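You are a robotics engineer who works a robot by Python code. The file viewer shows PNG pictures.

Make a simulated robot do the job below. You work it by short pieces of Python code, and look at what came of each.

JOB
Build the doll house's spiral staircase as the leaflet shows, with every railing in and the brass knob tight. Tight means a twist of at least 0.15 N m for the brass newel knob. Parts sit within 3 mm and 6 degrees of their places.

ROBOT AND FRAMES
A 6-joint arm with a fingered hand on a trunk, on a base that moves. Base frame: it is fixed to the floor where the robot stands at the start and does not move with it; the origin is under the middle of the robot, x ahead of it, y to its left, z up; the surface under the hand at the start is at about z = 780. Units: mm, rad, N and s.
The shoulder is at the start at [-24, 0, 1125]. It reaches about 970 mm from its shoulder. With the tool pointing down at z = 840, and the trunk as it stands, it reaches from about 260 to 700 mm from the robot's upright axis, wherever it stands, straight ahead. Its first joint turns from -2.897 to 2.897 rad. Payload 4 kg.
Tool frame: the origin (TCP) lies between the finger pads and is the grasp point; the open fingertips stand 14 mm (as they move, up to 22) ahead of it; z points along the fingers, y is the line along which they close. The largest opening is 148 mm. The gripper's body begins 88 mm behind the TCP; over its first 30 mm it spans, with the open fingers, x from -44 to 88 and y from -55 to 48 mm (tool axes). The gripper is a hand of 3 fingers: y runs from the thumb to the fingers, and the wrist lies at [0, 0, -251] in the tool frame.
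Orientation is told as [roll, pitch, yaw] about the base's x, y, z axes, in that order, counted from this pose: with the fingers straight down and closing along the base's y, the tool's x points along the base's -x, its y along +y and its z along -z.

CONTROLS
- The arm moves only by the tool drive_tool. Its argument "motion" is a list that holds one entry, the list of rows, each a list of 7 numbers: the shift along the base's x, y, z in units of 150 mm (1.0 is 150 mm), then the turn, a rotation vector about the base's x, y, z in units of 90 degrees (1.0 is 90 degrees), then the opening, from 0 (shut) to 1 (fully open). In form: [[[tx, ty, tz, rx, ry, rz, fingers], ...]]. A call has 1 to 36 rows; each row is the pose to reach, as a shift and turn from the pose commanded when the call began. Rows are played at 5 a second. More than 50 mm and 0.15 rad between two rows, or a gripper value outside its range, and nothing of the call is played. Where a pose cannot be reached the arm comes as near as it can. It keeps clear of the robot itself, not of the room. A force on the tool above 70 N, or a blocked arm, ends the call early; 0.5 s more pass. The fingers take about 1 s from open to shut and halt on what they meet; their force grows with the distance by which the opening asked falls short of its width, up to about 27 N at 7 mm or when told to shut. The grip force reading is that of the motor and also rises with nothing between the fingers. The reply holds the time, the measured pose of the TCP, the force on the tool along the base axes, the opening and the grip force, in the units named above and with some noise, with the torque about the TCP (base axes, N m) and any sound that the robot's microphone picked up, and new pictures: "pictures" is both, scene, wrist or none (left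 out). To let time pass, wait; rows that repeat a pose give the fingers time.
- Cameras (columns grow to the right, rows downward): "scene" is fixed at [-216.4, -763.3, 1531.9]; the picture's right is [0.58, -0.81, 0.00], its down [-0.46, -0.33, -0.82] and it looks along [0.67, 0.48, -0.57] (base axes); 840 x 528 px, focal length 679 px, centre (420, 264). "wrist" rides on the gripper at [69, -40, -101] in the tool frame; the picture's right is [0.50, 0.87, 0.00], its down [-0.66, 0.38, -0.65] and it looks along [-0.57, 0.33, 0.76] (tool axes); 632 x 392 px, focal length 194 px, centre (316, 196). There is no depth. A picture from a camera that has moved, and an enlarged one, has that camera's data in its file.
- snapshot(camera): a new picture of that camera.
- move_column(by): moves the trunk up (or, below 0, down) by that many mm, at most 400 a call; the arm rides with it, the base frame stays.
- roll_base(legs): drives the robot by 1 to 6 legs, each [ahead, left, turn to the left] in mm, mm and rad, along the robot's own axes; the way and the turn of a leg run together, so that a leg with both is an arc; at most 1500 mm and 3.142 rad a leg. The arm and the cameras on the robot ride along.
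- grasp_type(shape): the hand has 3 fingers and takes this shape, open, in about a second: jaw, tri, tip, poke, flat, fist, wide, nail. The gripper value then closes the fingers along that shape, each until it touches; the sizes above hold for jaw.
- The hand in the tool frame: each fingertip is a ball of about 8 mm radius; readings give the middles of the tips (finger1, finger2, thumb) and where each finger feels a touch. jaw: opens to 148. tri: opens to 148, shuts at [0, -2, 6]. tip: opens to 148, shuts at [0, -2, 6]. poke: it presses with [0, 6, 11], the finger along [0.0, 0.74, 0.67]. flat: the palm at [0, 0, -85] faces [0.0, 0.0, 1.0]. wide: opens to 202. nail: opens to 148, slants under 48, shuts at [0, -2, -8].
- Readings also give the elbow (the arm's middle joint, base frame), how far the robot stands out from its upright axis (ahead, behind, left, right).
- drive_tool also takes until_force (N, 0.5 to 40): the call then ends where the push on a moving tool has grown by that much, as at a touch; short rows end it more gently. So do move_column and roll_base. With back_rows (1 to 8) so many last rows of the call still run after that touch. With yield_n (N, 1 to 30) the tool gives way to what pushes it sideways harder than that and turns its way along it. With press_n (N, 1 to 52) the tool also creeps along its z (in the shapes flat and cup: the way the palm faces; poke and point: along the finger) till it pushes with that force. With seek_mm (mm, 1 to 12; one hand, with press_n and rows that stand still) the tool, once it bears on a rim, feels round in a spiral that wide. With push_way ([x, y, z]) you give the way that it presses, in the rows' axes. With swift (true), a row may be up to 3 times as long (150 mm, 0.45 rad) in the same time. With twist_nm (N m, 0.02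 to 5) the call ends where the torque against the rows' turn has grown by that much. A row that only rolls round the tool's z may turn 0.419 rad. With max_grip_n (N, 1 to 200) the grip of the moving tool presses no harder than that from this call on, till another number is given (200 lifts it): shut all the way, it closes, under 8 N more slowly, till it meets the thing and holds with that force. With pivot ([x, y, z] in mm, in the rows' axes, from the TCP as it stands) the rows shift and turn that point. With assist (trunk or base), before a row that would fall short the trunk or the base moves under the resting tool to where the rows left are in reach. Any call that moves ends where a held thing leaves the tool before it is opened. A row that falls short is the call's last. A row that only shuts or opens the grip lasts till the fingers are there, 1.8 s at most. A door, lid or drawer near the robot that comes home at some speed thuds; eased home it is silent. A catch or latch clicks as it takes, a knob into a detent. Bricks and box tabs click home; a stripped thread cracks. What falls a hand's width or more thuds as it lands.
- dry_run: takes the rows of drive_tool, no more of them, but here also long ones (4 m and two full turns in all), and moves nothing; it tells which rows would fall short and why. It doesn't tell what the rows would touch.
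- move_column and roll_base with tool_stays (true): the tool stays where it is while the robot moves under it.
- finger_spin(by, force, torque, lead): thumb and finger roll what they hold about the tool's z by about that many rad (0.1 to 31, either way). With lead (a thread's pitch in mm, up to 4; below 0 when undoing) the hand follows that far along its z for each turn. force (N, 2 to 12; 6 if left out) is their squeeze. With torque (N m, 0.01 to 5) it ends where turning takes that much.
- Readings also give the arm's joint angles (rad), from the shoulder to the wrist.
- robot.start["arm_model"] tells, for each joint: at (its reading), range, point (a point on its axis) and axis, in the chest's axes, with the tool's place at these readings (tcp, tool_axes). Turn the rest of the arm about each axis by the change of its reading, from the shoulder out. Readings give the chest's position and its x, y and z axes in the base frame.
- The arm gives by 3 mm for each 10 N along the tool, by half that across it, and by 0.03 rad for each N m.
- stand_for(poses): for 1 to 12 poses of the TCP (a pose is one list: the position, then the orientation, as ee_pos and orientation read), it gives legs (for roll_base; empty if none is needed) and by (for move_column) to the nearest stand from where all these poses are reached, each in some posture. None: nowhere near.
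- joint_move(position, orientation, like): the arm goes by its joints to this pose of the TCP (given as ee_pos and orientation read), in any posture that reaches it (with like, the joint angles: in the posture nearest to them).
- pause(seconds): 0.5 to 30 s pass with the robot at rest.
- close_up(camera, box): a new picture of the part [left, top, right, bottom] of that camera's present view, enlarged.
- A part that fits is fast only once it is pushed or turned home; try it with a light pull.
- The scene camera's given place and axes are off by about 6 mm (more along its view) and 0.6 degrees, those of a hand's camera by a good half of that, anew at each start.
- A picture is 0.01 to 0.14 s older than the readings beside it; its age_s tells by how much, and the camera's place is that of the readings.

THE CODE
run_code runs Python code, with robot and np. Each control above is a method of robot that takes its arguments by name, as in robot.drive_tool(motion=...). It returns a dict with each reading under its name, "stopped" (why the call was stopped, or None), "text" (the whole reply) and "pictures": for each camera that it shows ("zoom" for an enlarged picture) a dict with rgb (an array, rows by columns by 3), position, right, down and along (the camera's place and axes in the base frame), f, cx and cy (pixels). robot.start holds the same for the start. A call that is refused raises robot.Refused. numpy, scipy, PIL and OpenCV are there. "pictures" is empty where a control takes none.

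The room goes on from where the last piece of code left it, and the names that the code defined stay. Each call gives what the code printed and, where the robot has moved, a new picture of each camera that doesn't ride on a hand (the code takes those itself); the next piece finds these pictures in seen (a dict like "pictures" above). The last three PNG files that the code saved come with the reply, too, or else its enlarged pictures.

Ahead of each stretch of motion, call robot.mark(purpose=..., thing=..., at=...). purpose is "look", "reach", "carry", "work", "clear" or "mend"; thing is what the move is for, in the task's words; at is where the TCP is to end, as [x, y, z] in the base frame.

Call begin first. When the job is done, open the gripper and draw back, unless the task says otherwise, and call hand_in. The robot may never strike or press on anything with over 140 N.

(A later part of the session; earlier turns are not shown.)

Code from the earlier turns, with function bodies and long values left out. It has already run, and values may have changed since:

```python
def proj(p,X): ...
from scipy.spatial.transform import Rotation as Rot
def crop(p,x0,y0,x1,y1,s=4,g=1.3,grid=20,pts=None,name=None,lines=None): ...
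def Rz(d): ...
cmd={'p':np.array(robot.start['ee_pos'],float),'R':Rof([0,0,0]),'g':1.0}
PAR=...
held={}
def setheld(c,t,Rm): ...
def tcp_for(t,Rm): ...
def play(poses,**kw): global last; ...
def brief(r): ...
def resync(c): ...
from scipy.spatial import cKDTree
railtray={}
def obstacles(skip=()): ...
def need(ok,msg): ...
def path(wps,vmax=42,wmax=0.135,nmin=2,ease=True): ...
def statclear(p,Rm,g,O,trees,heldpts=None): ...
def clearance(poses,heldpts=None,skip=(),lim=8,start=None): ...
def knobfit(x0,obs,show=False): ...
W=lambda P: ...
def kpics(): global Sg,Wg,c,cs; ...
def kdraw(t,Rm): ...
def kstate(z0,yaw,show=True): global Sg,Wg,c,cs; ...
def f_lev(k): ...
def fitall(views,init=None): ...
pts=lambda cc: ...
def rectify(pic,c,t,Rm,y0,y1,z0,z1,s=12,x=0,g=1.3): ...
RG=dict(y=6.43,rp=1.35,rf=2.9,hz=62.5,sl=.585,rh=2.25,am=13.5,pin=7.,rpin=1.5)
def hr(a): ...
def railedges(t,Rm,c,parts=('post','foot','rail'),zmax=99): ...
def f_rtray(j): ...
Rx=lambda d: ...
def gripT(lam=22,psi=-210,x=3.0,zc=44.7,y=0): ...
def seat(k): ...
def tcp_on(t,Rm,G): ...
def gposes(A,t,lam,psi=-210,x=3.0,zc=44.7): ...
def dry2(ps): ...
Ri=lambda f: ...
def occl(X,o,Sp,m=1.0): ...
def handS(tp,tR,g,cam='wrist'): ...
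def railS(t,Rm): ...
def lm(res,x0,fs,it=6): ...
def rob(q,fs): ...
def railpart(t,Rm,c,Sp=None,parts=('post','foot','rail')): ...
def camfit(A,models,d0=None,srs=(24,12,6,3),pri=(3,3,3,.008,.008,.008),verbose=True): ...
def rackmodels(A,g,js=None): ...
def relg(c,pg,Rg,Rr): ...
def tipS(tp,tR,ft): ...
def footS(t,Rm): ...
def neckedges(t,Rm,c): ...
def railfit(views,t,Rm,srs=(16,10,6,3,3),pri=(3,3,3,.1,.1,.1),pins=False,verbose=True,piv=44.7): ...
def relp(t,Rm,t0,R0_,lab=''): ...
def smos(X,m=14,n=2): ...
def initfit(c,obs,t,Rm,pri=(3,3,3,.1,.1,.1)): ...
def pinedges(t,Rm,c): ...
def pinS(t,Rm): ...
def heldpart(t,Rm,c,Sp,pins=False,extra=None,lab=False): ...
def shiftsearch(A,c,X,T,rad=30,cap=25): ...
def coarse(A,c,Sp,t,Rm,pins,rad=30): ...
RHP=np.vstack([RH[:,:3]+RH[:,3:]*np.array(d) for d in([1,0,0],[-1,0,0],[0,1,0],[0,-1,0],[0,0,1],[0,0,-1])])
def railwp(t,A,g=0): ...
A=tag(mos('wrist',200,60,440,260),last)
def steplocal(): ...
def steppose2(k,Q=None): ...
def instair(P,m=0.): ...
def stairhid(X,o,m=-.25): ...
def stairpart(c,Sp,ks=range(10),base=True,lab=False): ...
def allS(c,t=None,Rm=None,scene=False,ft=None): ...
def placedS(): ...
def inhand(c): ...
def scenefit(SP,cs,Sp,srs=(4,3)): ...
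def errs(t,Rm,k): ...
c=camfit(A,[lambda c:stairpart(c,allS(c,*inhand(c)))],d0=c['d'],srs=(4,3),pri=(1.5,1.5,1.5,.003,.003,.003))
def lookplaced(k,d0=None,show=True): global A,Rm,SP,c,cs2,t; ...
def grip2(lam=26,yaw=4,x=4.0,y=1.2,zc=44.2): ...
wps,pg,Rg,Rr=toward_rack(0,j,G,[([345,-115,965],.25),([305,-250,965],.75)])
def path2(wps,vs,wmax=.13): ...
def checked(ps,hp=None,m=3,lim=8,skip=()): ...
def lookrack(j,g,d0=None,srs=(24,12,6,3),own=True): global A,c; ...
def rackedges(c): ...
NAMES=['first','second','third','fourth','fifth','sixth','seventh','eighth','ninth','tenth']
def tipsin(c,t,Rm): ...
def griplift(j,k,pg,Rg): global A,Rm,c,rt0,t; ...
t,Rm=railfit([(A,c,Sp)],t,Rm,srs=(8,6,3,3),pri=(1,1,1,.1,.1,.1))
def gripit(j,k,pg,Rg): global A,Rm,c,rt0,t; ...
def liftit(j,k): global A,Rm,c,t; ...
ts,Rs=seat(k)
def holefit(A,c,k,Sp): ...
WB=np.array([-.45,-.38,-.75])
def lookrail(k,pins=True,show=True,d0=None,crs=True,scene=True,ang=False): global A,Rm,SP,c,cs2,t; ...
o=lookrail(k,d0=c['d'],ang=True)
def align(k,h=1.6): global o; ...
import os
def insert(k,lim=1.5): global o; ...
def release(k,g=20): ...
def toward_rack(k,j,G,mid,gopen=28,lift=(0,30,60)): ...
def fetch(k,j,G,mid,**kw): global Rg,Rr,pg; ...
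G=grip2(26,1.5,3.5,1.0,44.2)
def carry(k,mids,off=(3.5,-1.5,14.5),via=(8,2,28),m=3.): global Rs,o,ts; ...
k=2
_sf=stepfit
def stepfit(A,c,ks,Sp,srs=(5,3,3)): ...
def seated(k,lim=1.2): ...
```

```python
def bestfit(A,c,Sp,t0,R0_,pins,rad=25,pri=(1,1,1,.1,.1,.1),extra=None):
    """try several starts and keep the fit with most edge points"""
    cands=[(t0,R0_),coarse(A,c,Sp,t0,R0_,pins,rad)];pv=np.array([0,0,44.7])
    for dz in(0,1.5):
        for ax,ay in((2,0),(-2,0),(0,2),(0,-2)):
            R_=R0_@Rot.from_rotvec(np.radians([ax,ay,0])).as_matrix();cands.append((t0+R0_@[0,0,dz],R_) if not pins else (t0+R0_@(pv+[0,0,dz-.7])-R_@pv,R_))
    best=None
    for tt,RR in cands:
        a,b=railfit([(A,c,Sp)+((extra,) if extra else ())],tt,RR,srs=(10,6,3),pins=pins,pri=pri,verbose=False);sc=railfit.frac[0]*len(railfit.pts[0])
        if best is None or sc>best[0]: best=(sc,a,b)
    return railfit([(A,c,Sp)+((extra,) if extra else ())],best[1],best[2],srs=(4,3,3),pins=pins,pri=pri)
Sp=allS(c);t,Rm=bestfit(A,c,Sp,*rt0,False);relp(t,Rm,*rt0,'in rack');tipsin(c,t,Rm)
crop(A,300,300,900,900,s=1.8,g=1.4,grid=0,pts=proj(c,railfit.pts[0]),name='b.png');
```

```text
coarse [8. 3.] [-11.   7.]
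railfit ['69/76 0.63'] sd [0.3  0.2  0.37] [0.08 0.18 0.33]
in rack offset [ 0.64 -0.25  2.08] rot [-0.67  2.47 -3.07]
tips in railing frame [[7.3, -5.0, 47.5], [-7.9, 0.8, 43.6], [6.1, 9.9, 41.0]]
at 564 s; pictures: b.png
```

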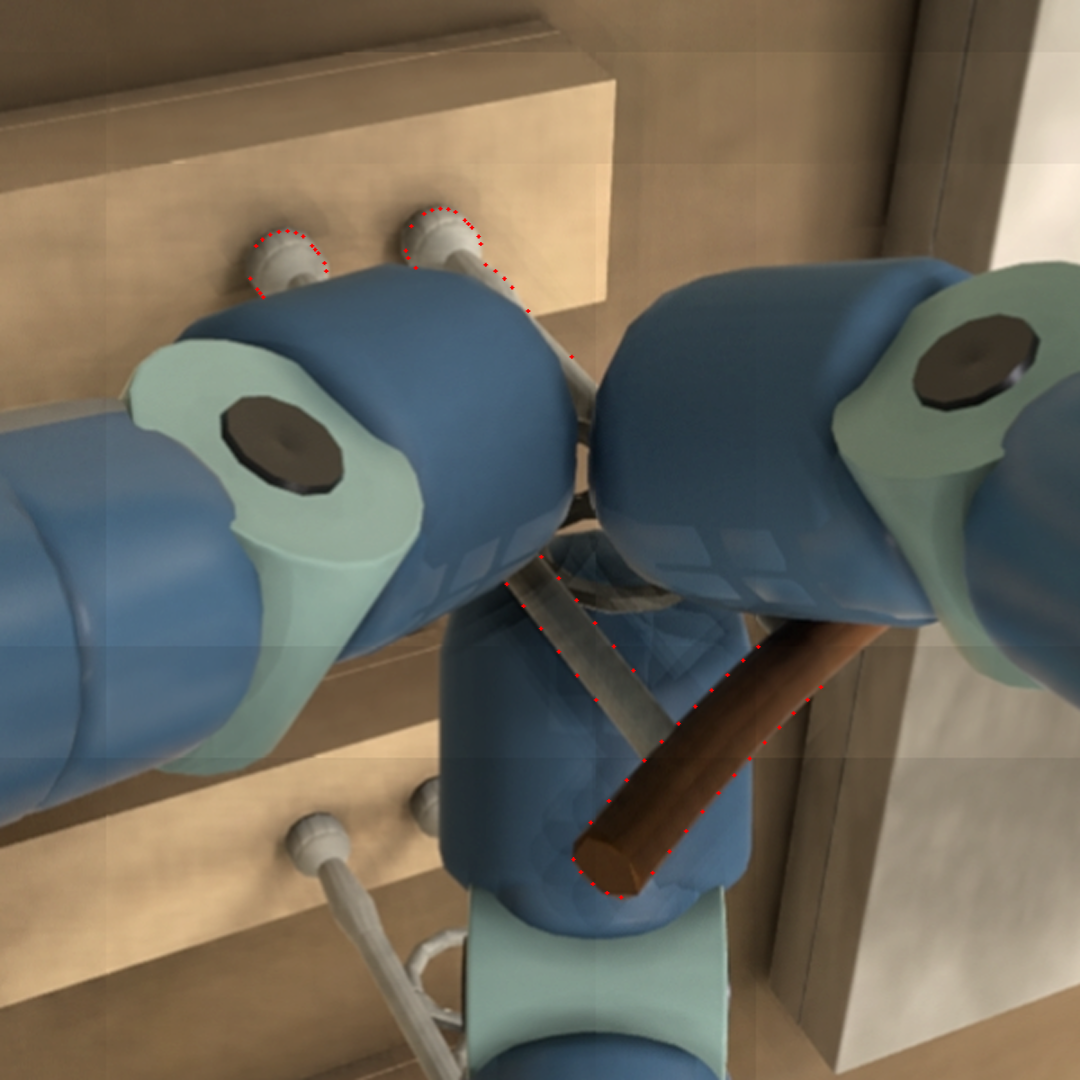

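```python
def gripit(j,k,pg,Rg):
    global c,A,t,Rm,rt0
    resync(c);rt0=railtray[j]
    r=play([(pg,Rg,g/148) for g in(20,10,0,0,0)],max_grip_n=4);print(brief(r),r['fingertips'],r.get('touch'))
    lookrack(j,0,d0=c['d'],srs=(12,6,3),own=False);relg(c,pg,Rg,rt0[1])
    Sp=allS(c);t,Rm=bestfit(A,c,Sp,*rt0,False);relp(t,Rm,*rt0,'in rack');tipsin(c,t,Rm)
    crop(A,300,300,900,900,s=1.5,g=1.4,grid=0,pts=proj(c,railfit.pts[0]),name='b.png')
    need(r['grip_width']<13 and r['gripper_force']>2.5 and r.get('touch'),'grip')
    need(np.linalg.norm(t-rt0[0])<4 and Rot.from_matrix(Rm@rt0[1].T).magnitude()<.15 and railfit.frac[0]>.7,'railing moved')
def liftit(j,k):
    global c,A,t,Rm
    resync(c);setheld(c,t,Rm);held['g']=4/148;railtray.pop(j)
    p0=cmd['p'].copy();R0_=cmd['R'].copy();ax=(Rm[:,2]+[0,0,1]);ax/=np.linalg.norm(ax)
    robot.mark(purpose='carry',thing=NAMES[k]+' railing',at=[float(x) for x in tcp_for(*seat(k))[0]])
    r=play([(p0+ax*h,R0_,0) for h in (1.5,3.5,6,9,14,20,24,25)]);print(brief(r),r['fingertips'],r.get('touch'))
    lookrack(j,0,d0=c['d'],srs=(12,6,3));Sp=allS(c);tq,Rq=inhand(c)
    t,Rm=bestfit(A,c,Sp,tq,Rq,True,rad=30,pri=(.7,.7,.7,.1,.1,.1));relp(t,Rm,tq,Rq,'slip');relp(t,Rm,*rt0);tipsin(c,t,Rm)
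    crop(A,300,300,900,900,s=1.5,g=1.4,grid=0,pts=proj(c,railfit.pts[0]),name='a.png')
    resync(c);setheld(c,t,Rm)
liftit(0,3)
```

```text
t=566.1 ee_pos=[323.5, -242.5, 877.1] force=[-0.5, -0.3, 0.4] torque=[0.02, 0.0, -0.03] grip_width=10.9 gripper_force=3.5 [[8.2, 4.2, 4.4], [-8.9, 4.4, 3.6], [0.4, -10.9, 4.5]] [[2.3, 8.7, 3.9], [-3.0, 1.9, 4.5], [-3.2, -4.2, 4.9]]
camfit 218/244 rms 0.49 d [-0.22  1.32  1.11] [-0.1   0.06 -0.01] sd [0.06 0.06 0.1 ]
coarse [-5. -6.] [-1. -2.]
railfit ['90/103 0.61'] sd [0.24 0.16 0.28] [0.07 0.13 0.28]
slip offset [ 0.8   0.65 -0.25] rot [ 0.59 -0.73 -0.95]
 offset [ 2.46  0.91 26.67] rot [-0.07  1.82 -4.01]
tips in railing frame [[7.2, -5.0, 47.7], [-8.3, 1.4, 44.3], [6.8, 10.2, 40.2]]
at 566 s; pictures: scene, a.png
```

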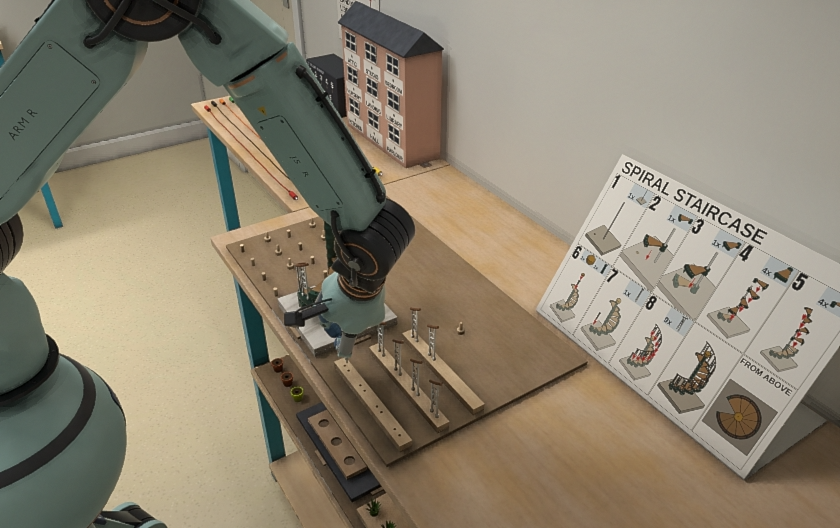

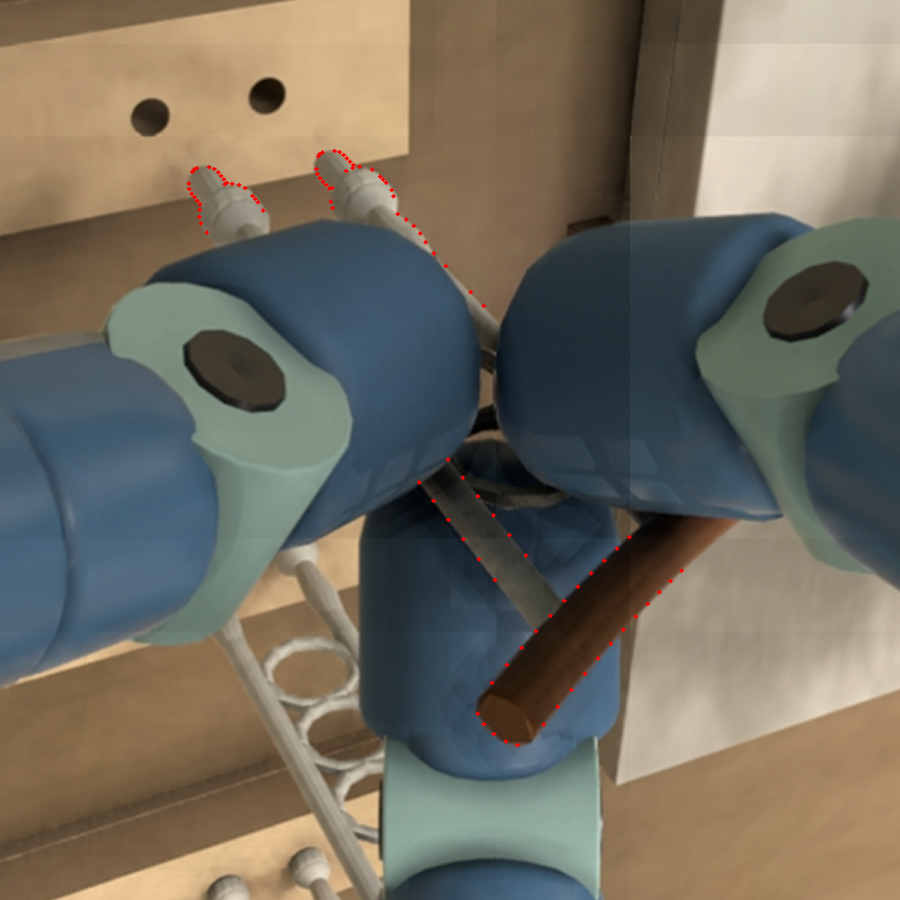

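```python
def finalclear(k,gs=(3,14,20)):
    O=obstacles();tr={n:cKDTree(v[0]) for n,v in O.items()};p,R_=tcp_for(*seat(k))
    for g in gs: print(g,{n:round(v,1) for n,v in statclear(p,R_,g/148,O,tr).items() if v<5})
    GR=held['R'].T;print('hand in railing frame: tips centre',(-GR@held['t']+GR@[0,0,6]).round(2),'axis',(-GR[:,2]).round(3))
k=3;finalclear(k)
carry(k,[([335,-222,915],.35)],off=(4.5,-1,14.5),via=(9,0,26),m=2.5)
```

```text
3 {('step8', 'finger'): 4.6, ('step9', 'finger'): 0.3, ('step10', 'finger'): 0.3, ('rail3', 'tip'): 2.4}
14 {('pole', 'finger'): 3.8, ('step8', 'finger'): 1.8, ('step9', 'finger'): -1.4, ('step10', 'finger'): -1.4, ('rail3', 'tip'): 2.3}
20 {('pole', 'finger'): 3.0, ('step8', 'finger'): 0.1, ('step9', 'finger'): -2.1, ('step10', 'finger'): -2.1, ('rail3', 'tip'): 3.2}
hand in railing frame: tips centre [ 1.8   0.74 42.71] axis [-0.072  0.429  0.9  ]
11 rows {('step10', 'finger'): (3.1, 9), ('sleeve', 'finger'): (3.3, 9), ('pole', 'finger'): (7.8, 10), ('step5', 'held'): (4.6, 10), ('step9', 'finger'): (6.2, 10), ('rail3', 'tip'): (5.2, 10), ('rail3', 'held'): (7.6, 10), ('step4', 'held'): (6.6, 10)}
t=568.8 ee_pos=[371.4, -158.0, 942.5] force=[0.7, -0.3, -0.5] mean force=[-0.09, 0.22, -0.45] torque=[0.05, -0.02, 0.01] grip_width=11.0 gripper_force=3.8 [[8.2, 4.2, 4.4], [-8.1, 4.4, 3.6], [0.4, -10.9, 4.5]] [[2.0, 8.1, 4.5], [-3.7, 0.4, 4.5], [-3.4, -5.4, 4.6]] [0.525, 0.536, 0.0, 1.759, 0.318, 1.155, -2.208]
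camfit 185/256 rms 0.78 d [-0.27 -0.3   0.85] [-0.16 -0.01 -0.18] sd [0.1  0.1  0.08]
stepfit 193 245 d [-0.55 -0.21  0.63] angles {4: np.float64(202.71), 5: np.float64(232.8)} change [ 0.15 -0.04]
coarse [5. 5.] [ 1. -3.]
railfit ['92/101 0.71'] sd [0.26 0.17 0.32] [0.07 0.14 0.29]
wrist only: pin tips vs holes a,b [ 2.18 -0.22  6.39] [ 2.75 -0.23  6.26] rot [-0.57  1.23 -2.56]
holes vs model [-0.24 -0.04  0.15] 54
scene shift [-1.31  0.52] 316 375
railfit ['92/103 0.72', '98/120 0.75'] sd [0.14 0.1  0.17] [0.05 0.08 0.27]
both: pin tips vs holes a,b [ 2.33 -0.09  6.73] [ 2.91 -0.11  6.58] rot [-0.65  1.37 -2.55]
slip offset [-0.38 -0.29  0.81] rot [-0.67  1.11 -2.11]
at 569 s; pictures: scene, a.png
```

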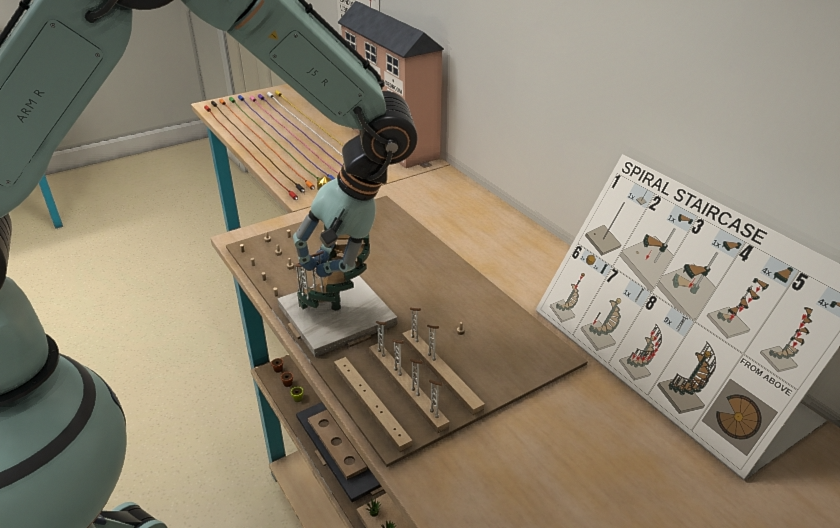

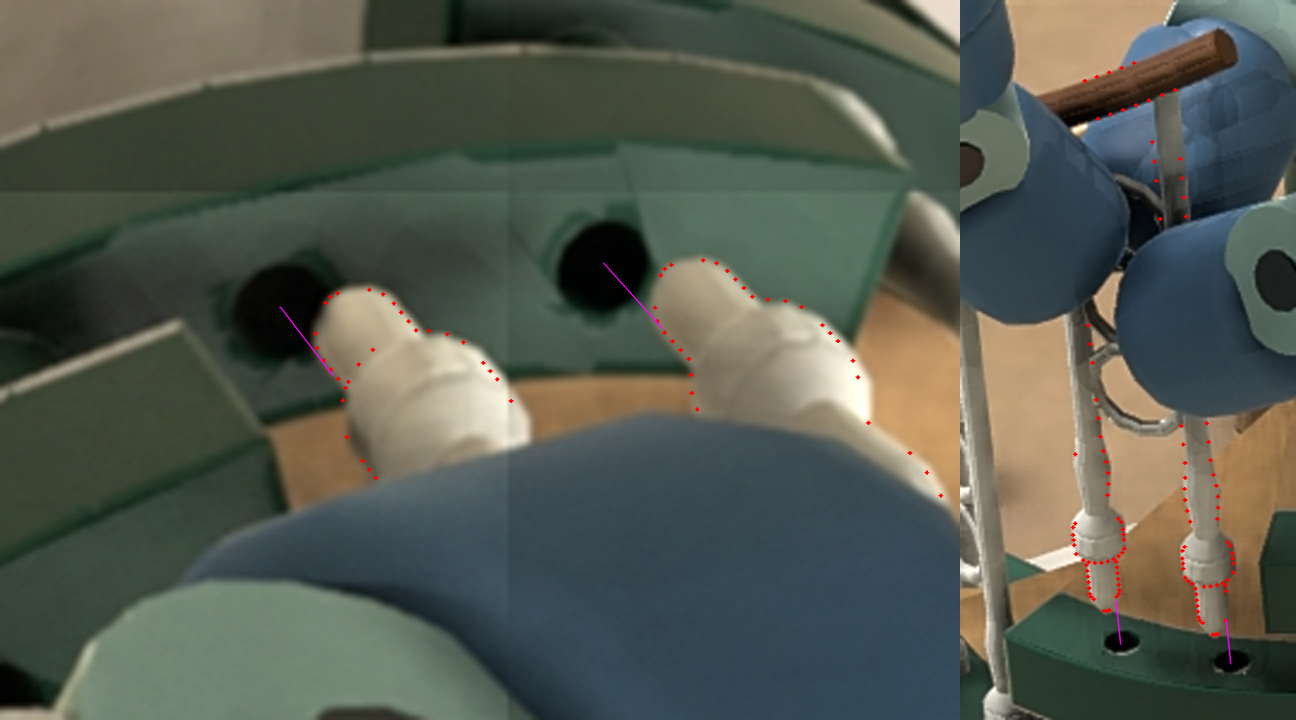

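```python
TILT=np.zeros(3)
def railat(k,h):
    ts,Rs=seat(k);Rt=Rs@Rot.from_rotvec(np.radians(TILT)).as_matrix();return ts-[0,0,2]+Rt[:,2]*(h+2),Rt
def minclear(k,h,g):
    O=obstacles();tr={n:cKDTree(v[0]) for n,v in O.items()};p,R_=tcp_for(*railat(k,h))
    d=statclear(p,R_,g/148,O,tr);n=min(d,key=d.get);return n,round(d[n],1)
resync(c);setheld(c,t,Rm);finalclear(k)
for TILT in ([0,0,0],[-1.5,1.5,-1],[-2,2,-2],[-2,2.5,-2],[-2.5,2.5,-2.5]):
    print(TILT,[minclear(k,h,g) for h,g in((10,5),(1.5,5),(1.5,16))])
```

```text
3 {('pole', 'finger'): 3.0, ('step8', 'finger'): 2.4, ('step9', 'finger'): -2.0, ('step10', 'finger'): -2.0, ('rail3', 'tip'): 2.9}
14 {('pole', 'finger'): 1.2, ('step8', 'finger'): 0.1, ('step9', 'finger'): -3.7, ('step10', 'finger'): -3.7, ('rail3', 'tip'): 2.8}
20 {('pole', 'finger'): 0.4, ('step8', 'finger'): -1.8, ('step9', 'finger'): -4.2, ('step10', 'finger'): -4.2, ('rail3', 'tip'): 3.6}
hand in railing frame: tips centre [ 1.76  0.98 42.71] axis [-0.105  0.415  0.904]
[0, 0, 0] [(('step10', 'finger'), -2.6), (('step10', 'finger'), -2.7), (('step10', 'finger'), -4.3)]
[-1.5, 1.5, -1] [(('step10', 'finger'), 1.7), (('step9', 'finger'), 1.4), (('step9', 'finger'), -0.5)]
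[-2, 2, -2] [(('step10', 'finger'), 3.8), (('step9', 'finger'), 3.3), (('step9', 'finger'), 1.5)]
[-2, 2.5, -2] [(('step10', 'finger'), 4.2), (('step9', 'finger'), 3.8), (('step9', 'finger'), 1.8)]
[-2.5, 2.5, -2.5] [(('step10', 'finger'), 5.4), (('step9', 'finger'), 4.8), (('step9', 'finger'), 2.9)]
at 569 s; pictures: none, as the robot has not moved
```

```python
def align(k,h=1.6):
    global o
    resync(c);setheld(c,t,Rm);tgt=tcp_for(*railat(k,RG['pin']+h))
    ps=path([(tgt[0]+[0,0,1.2],tgt[1],0),(tgt[0],tgt[1],0)],vmax=3.5);cl=clearance(ps,RHP,lim=5);print(len(ps),cl)
    need(all(v[0]>.8 for v in cl.values()),'clearance')
    r=play(ps+[ps[-1]]);print(brief(r));o=lookrail(k,d0=c['d'])
def insert(k,lim=1.5,hend=0.):
    global o
    e=max(np.hypot(*q[:2]) for q in o);need(e<lim and all(.3<q[2]<3 for q in o),'not aligned')
    resync(c);setheld(c,t,Rm);ts,Rs=seat(k);h0=(t-ts)[2]
    hs=([h0-.2] if e>.5 else [])+[min(h0-.7,9.0)]+[h for h in(7.9,6.7,5.4,4,2.7,1.4,.4) if h>hend+.3]+[hend,hend]
    ps=[tcp_for(*railat(k,h))+(0,) for h in hs];cl=clearance(ps,None,lim=4);print(cl);need(all(v[0]>.5 for v in cl.values()),'clearance')
    robot.mark(purpose='work',thing=NAMES[k]+' railing',at=[float(x) for x in ps[-1][0]])
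    r=play(ps,until_force=3);print(brief(r),r['fingertips'],r.get('touch'))
    o=lookrail(k,pins=False,d0=c['d']);relp(t,Rm,ts,Rs,'vs seat')
TILT=np.array([-2,2,-1.5]);align(k);os.replace('a.png','b.png');insert(k,hend=.8)
```

```text
4 {('step5', 'held'): (3.9, 0), ('step10', 'finger'): (3.5, 1), ('step4', 'held'): (4.4, 3)}
t=569.9 ee_pos=[373.5, -158.1, 937.0] force=[1.1, -0.6, -0.1] torque=[0.02, -0.01, 0.02] grip_width=11.0 gripper_force=3.7
camfit 178/236 rms 0.72 d [-0.32 -0.66  0.57] [-0.02 -0.14 -0.17] sd [0.08 0.09 0.08]
coarse [1. 0.] [0. 0.]
railfit ['82/96 0.61'] sd [0.25 0.18 0.32] [0.08 0.14 0.29]
wrist only: pin tips vs holes a,b [ 0.23 -0.03  1.78] [ 0.57 -0.04  1.31] rot [-2.05  1.92 -1.53]
holes vs model [-0.27 -0.02  0.13] 35
scene shift [-1.35  0.62] 293 352
railfit ['87/97 0.74', '102/130 0.67'] sd [0.14 0.09 0.16] [0.05 0.08 0.27]
both: pin tips vs holes a,b [-0.06 -0.27  1.23] [ 0.37 -0.29  0.78] rot [-1.99  1.62 -1.95]
slip offset [-0.16 -0.21 -0.22] rot [-0.05 -0.1  -0.26]
{('step9', 'finger'): (4.0, 8), ('step10', 'finger'): (4.0, 8)}
t=571.9 ee_pos=[371.7, -158.3, 929.5] force=[1.2, -0.4, 0.0] torque=[-0.01, 0.02, 0.04] grip_width=10.8 gripper_force=4.2 [[8.2, 4.2, 4.4], [-8.1, 4.4, 3.6], [0.4, -10.9, 4.5]] [[2.1, 8.1, 4.2], [-2.5, 0.6, 5.1], [-2.3, -4.7, 4.6]]
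camfit 149/185 rms 0.67 d [ 1.71 -1.46  0.7 ] [ 0.26  0.47 -0.07] sd [0.1  0.11 0.14]
coarse [-2.  3.] [ 3. -2.]
railfit ['71/77 0.65'] sd [0.26 0.2  0.34] [0.08 0.16 0.33]
wrist only: pin tips vs holes a,b [-0.18  0.56 -5.96] [-0.22  0.55 -6.41] rot [-2.01  2.48  0.12]
scene shift [-1.25  1.38] 250 311
railfit ['69/79 0.71', '68/88 0.55'] sd [0.13 0.09 0.16] [0.06 0.09 0.31]
both: pin tips vs holes a,b [-0.7  -0.1  -7.13] [-0.67 -0.11 -7.57] rot [-1.91  1.92 -0.15]
slip offset [-0.91 -0.21 -1.1 ] rot [0.76 0.26 1.25]
vs seat offset [-0.4   0.18  1.04] rot [-1.91  1.92 -0.15]
at 572 s; pictures: scene, b.png, a.png
```

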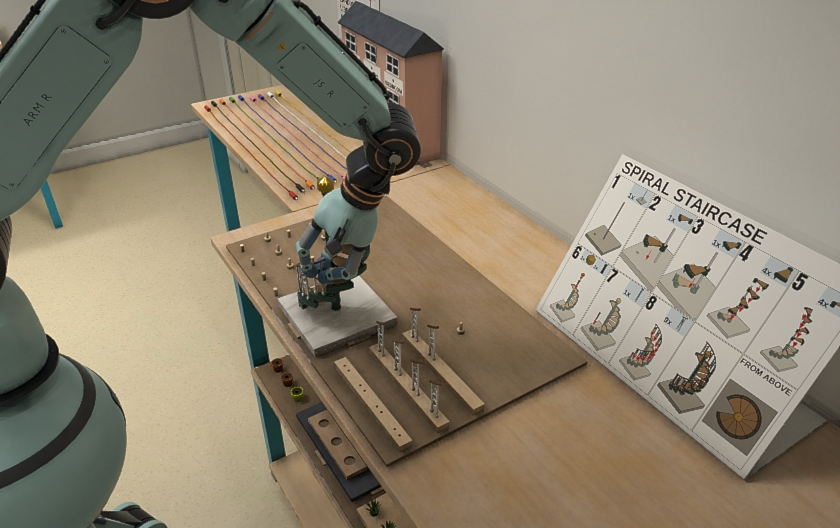

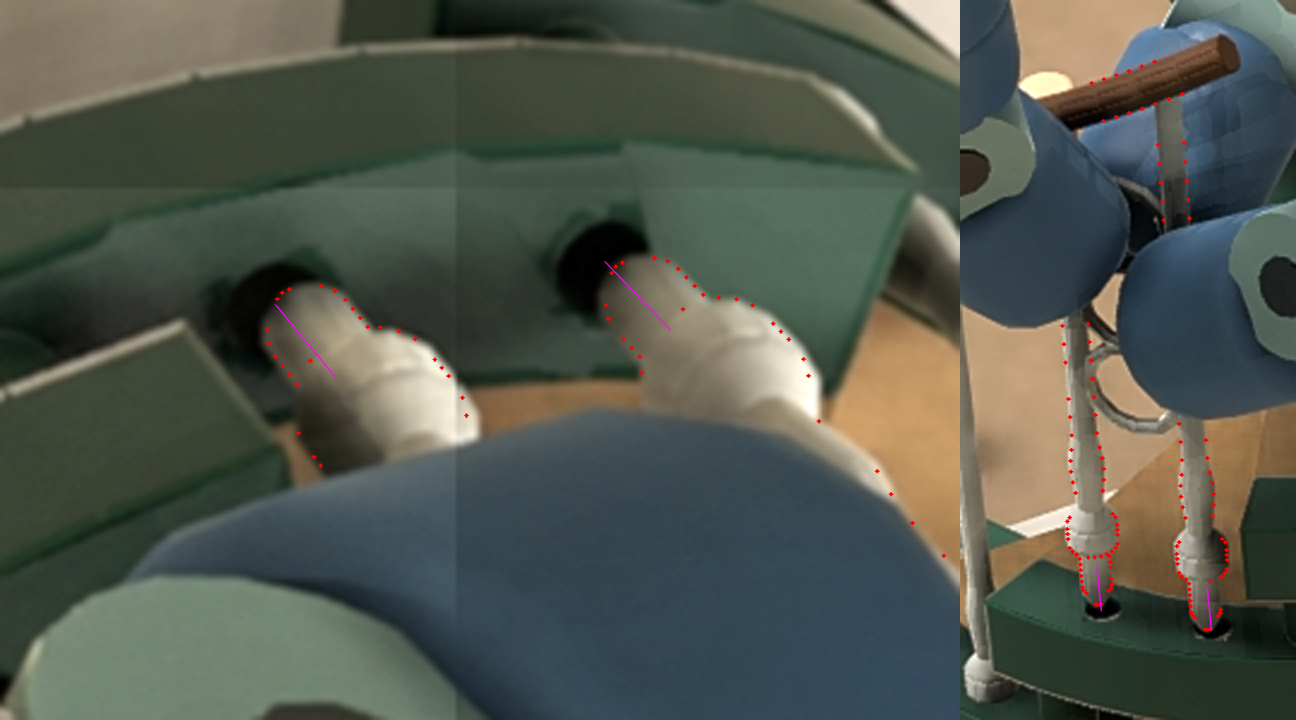

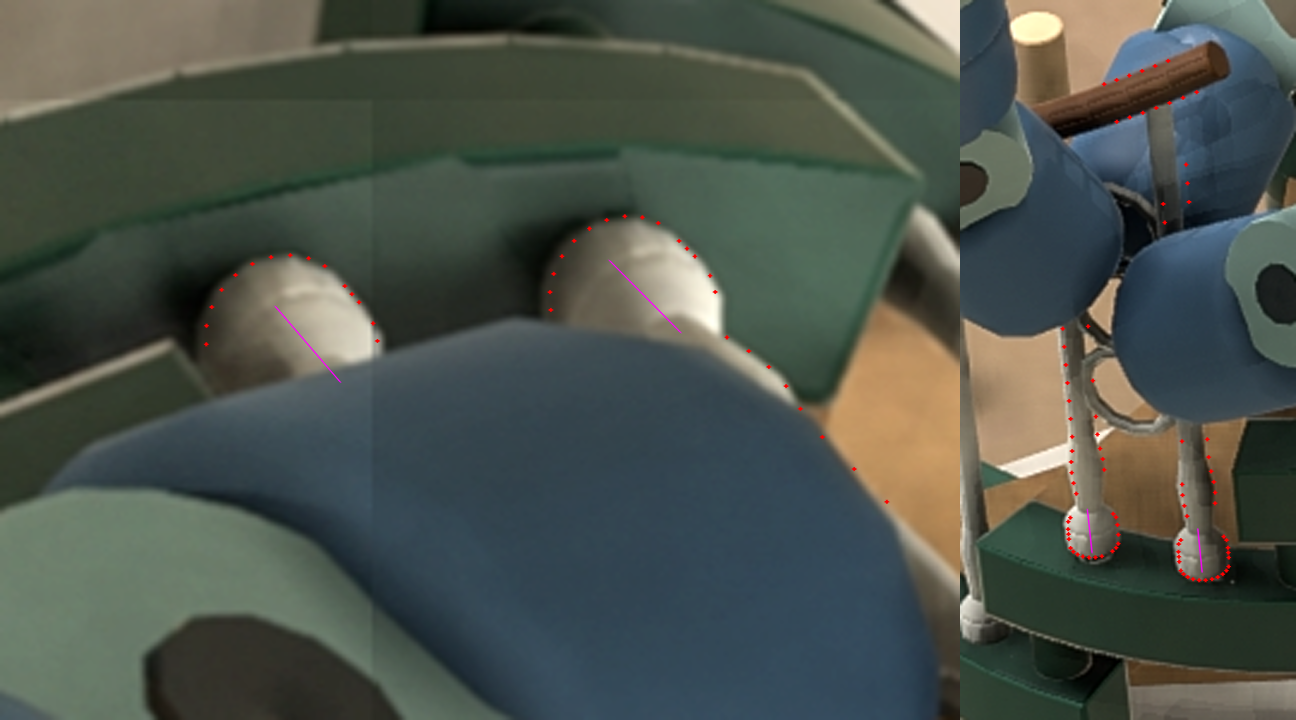

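```python
k=3;release(k,g=18);seated(k)
```

```text
{('pole', 'finger'): 7.2, ('step8', 'finger'): 4.7, ('step9', 'finger'): 1.8, ('step10', 'finger'): 1.8, ('rail3', 'tip'): 6.2}
t=573.9 ee_pos=[371.4, -159.2, 928.4] force=[-0.3, -0.3, 0.1] mean force=[0.13, -0.14, -0.02] torque=[-0.04, -0.01, 0.01] grip_width=17.1 gripper_force=0.1 [[14.1, 7.6, 4.8], [-14.7, 7.9, 5.7], [0.6, -15.7, 6.1]] None
camfit 147/212 rms 0.75 d [ 1.52  0.63 -0.01] [ 0.01  0.04 -0.16] sd [0.09 0.07 0.09]
scene shift [-1.39  1.11] 232 277
coarse [4. 2.] [ 1. -3.]
railfit ['85/91 0.64', '92/101 0.60'] sd [0.15 0.11 0.15] [0.07 0.1  0.28]
vs seat offset [ 0.12 -0.05  0.4 ] rot [-0.32  0.53 -1.18]
tips in railing frame [[13.0, -8.3, 50.1], [-13.3, 0.6, 42.3], [10.2, 15.0, 36.8]]
at 574 s; pictures: scene, a.png
```

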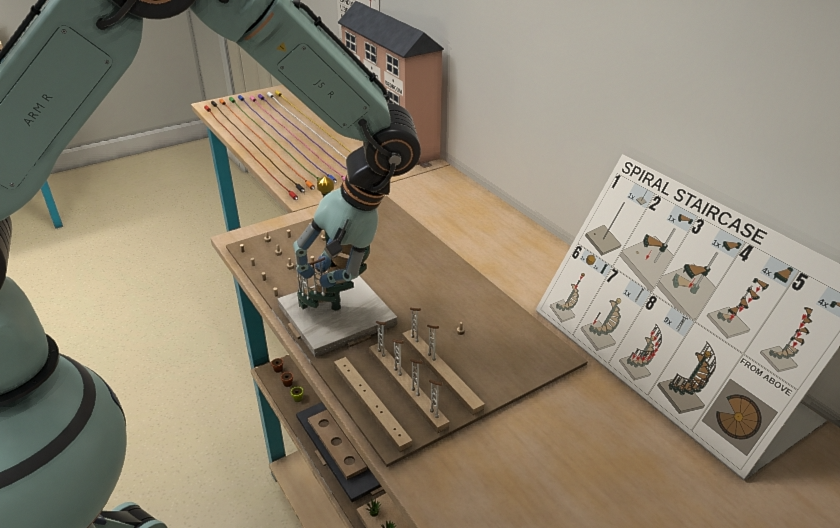

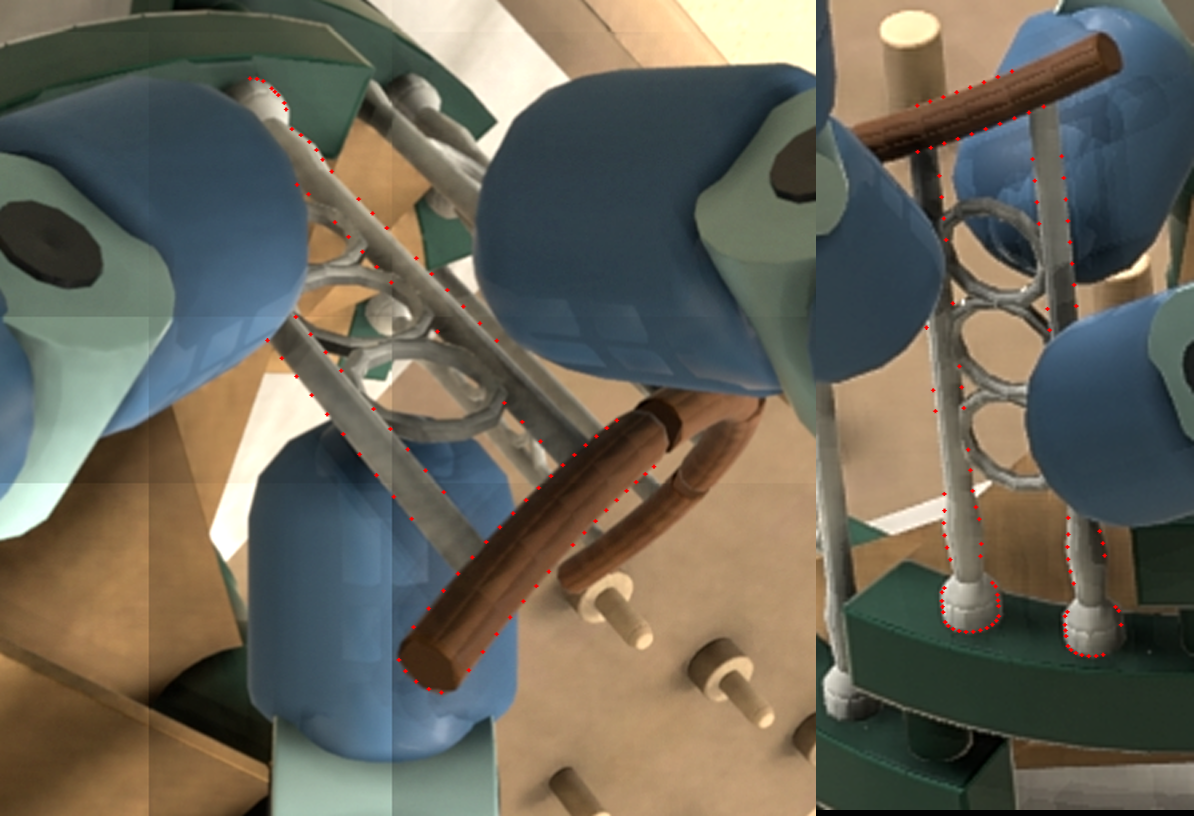

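```python
resync(c)
def tripdry(k,j,G,neg=None):
    A0=PAR[f'st{k}'][0]-2.5-(360 if (k>=6 if neg is None else neg) else 0);tj=railtray[j][0];ts=seat(k)[0]
    ps=[(cmd['p']+[0,0,80],cmd['R']),tcp_on(tj+[0,0,60],Rz(158.3),G),tcp_on(tj,Rz(158.3),G),tcp_on(tj+[0,0,100],Rz(158.3),G)]
    for f in(.25,.5,.75,1): ps.append(tcp_on(np.r_[tj[:2]+f*(ts[:2]-tj[:2]),ts[2]+50],Rz(158.3+f*(A0-158.3)),G))
    ps.append(tcp_on(ts,Rz(A0),G));return dry2(ps)[:260].strip()
for k,j in((4,7),(5,6),(6,5),(7,4),(8,9),(9,8)):
    for lam,yaw in((30,1.5),(30,7),(35,3)): print(k+1,lam,yaw,tripdry(k,j,grip2(lam,yaw,3.5,1,44.2)))
for lam,yaw,psi in((-30,0,-210),(-26,0,-210)):
    print('CW',lam,tripdry(6,5,grip2(lam,yaw,3.5,-1,44.2)),'|',tripdry(6,5,grip2(lam,yaw,3.5,-1,44.2),neg=False))
print('pos side',tripdry(6,5,grip2(30,0,3.5,1,44.2),neg=False))
```

```text
5 30 1.5 every row is in reach
5 30 7 every row is in reach
5 35 3 every row is in reach
6 30 1.5 every row is in reach
6 30 7 every row is in reach
6 35 3 every row is in reach
7 30 1.5 would fall short: row 8, 9 (row 8: joint 6 at its end (1 is at the shoulder); short by 5.0 mm and 0.105 rad; another posture of the arm reaches the last pose; with assist the robot looks for a place from which the rows are in reach)
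7 30 7 would fall short: row 9 (row 9: joint 6 at its end (1 is at the shoulder); short by 31.0 mm and 0.035 rad; another posture of the arm reaches the last pose; with assist the robot looks for a place from which the rows are in reach)
7 35 3 would fall short: row 6, 7, 8, 9 (row 6: the arm can't take that pose from this posture; short by 6.0 mm and 0.157 rad; another posture of the arm reaches the last pose; with assist the robot looks for a place from which the rows are in reach)
8 30 1.5 every row is in reach
8 30 7 every row is in reach
8 35 3 every row is in reach
9 30 1.5 every row is in reach
9 30 7 every row is in reach
9 35 3 every row is in reach
10 30 1.5 every row is in reach
10 30 7 every row is in reach
10 35 3 every row is in reach
CW -30 every row is in reach | would fall short: row 7, 8, 9 (row 7: joint 6 at its end (1 is at the shoulder); short by 12.0 mm and 0.227 rad; another posture of the arm reaches the last pose; with assist the robot looks for a place from which the rows are in reach)
CW -26 every row is in reach | would fall short: row 7, 8, 9 (row 7: joint 6 at its end (1 is at the shoulder); short by 7.0 mm and 0.157 rad; another posture of the arm reaches the last pose; with assist the robot looks for a place from which the rows are in reach)
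pos side would fall short: row 8, 9 (row 8: joint 6 at its end (1 is at the shoulder); short by 15.0 mm and 0.244 rad; the last pose is in reach with the trunk moved by -200.0 mm; with assist the robot looks for a place from which the rows are in reach)
at 574 s; pictures: scene
```

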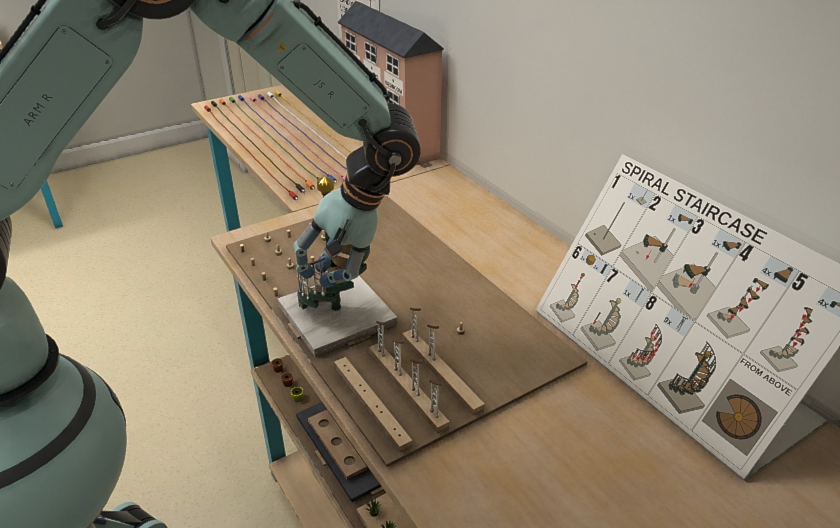

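```python
TILT=np.zeros(3);G=grip2(30,1.0,3.3,.8,44.2)
fetch(4,7,G,[([365,-260,985],.5)]);gripit(7,4,pg,Rg);liftit(7,4);finalclear(4)
```

```text
dx 0.44
17 rows {('pole', 'finger'): (7.6, 0), ('step8', 'finger'): (5.6, 0), ('step9', 'finger'): (2.5, 0), ('step10', 'finger'): (2.5, 0), ('rail3', 'tip'): (7.3, 0), ('rail4', 'tip'): (3.8, 0), ('rtray7', 'tip'): (4.9, 16)}
Traceback (most recent call last):
  File "code220", line 2, in <module>
    fetch(4,7,G,[([365,-260,985],.5)]);gripit(7,4,pg,Rg);liftit(7,4);finalclear(4)
    ~~~~~^^^^^^^^^^^^^^^^^^^^^^^^^^^^^
  File "code209", line 12, in fetch
    resync(c);ps,pg,Rg,Rr=toward_rack(k-1,j,G,mid,**kw);checked(ps,m=2.5)
                                                        ~~~~~~~^^^^^^^^^^
  File "code200", line 14, in checked
    cl=clearance(ps,hp,lim=lim,skip=skip);print(len(ps),'rows',cl);need(all(v[0]>m for v in cl.values()),'clearance')
                                                                   ~~~~^^^^^^^^^^^^^^^^^^^^^^^^^^^^^^^^^^^^^^^^^^^^^^
  File "code37", line 4, in need
    if not ok: raise Halt(msg)
               ^^^^^^^^^^^^^^^
Halt: clearance
at 574 s; pictures: none, as the robot has not moved
```

```python
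def fetch(k,j,G,mid,m=2.,**kw):
    global pg,Rg,Rr
    resync(c);ps,pg,Rg,Rr=toward_rack(k-1,j,G,mid,**kw);checked(ps,m=m)
    robot.mark(purpose='reach',thing=NAMES[k]+' railing',at=[float(x) for x in pg])
    r=play(ps+[ps[-1]]*2);print(brief(r));need(not r['stopped'],'stopped')
    lookrack(j,28/148,d0=[.2,.8,.8,0,0,0]);relg(c,pg,Rg,Rr);need(c['frac']>.7 and np.linalg.norm(c['tp']-pg)<3.5,'rack fit')
fetch(4,7,G,[([365,-260,985],.5)]);gripit(7,4,pg,Rg);liftit(7,4);finalclear(4)
```

```text
dx 0.44
17 rows {('pole', 'finger'): (7.6, 0), ('step8', 'finger'): (5.6, 0), ('step9', 'finger'): (2.5, 0), ('step10', 'finger'): (2.5, 0), ('rail3', 'tip'): (7.3, 0), ('rail4', 'tip'): (3.8, 0), ('rtray7', 'tip'): (4.9, 16)}
t=577.7 ee_pos=[327.8, -403.3, 852.6] force=[-0.1, -0.8, 0.4] mean force=[0.11, -0.03, -0.3] torque=[0.0, -0.01, 0.02] grip_width=27.1 gripper_force=0.1
camfit 361/404 rms 0.69 d [-1.08  1.26  1.8 ] [-0.18  0.   -0.09] sd [0.09 0.03 0.07]
rel. to grip pose [ 1.34 -0.72  1.51] [-0.11  0.04  0.41]
t=579.8 ee_pos=[329.5, -405.3, 852.5] force=[-0.1, -0.6, 0.0] mean force=[-0.34, -0.15, 0.4] torque=[-0.03, 0.0, 0.0] grip_width=0.2 gripper_force=4.4 [[7.6, 4.2, 6.6], [-7.8, 6.1, 7.7], [-0.7, -7.0, 5.8]] [None, [-3.8, 3.0, 6.3], [-2.4, -2.1, 7.4]]
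camfit 374/427 rms 0.65 d [-1.75  1.43  1.02] [-0.14  0.15 -0.05] sd [0.08 0.05 0.06]
rel. to grip pose [-0.29  0.6   0.63] [-0.09  0.03 -0.08]
coarse [7. 4.] [24.  8.]
railfit ['65/77 0.65'] sd [0.36 0.23 0.33] [0.12 0.22 0.43]
in rack offset [0.01 0.11 1.27] rot [ 2.36 -0.79  1.13]
tips in railing frame [[8.1, -3.6, 46.8], [-6.2, 1.0, 42.9], [6.5, 8.5, 40.1]]
t=581.6 ee_pos=[328.8, -404.9, 876.9] force=[-0.6, -0.2, 0.7] torque=[0.01, 0.0, 0.01] grip_width=0.2 gripper_force=3.8 [[7.2, 4.2, 4.8], [-7.8, 6.1, 7.7], [-0.7, -7.0, 5.8]] [None, [-4.0, 3.1, 5.7], [-1.0, -1.2, 7.5]]
camfit 485/558 rms 0.68 d [0.06 1.69 0.11] [-0.12  0.16 -0.08] sd [0.06 0.04 0.06]
coarse [17.  1.] [-6. -2.]
railfit ['86/100 0.71'] sd [0.28 0.17 0.28] [0.08 0.16 0.38]
slip offset [-0.26 -2.    0.68] rot [-2.87  1.18 -0.15]
 offset [-0.99 -2.96 25.35] rot [-0.52  0.35  0.96]
tips in railing frame [[7.1, -2.8, 47.7], [-6.8, 0.8, 42.2], [5.9, 8.5, 40.0]]
3 {('rail4', 'tip'): 4.0}
14 {('rail4', 'tip'): 3.2}
20 {('rail4', 'tip'): 3.6}
hand in railing frame: tips centre [ 3.    2.88 43.02] axis [-0.005  0.494  0.87 ]
at 582 s; pictures: scene, b.png, a.png
```

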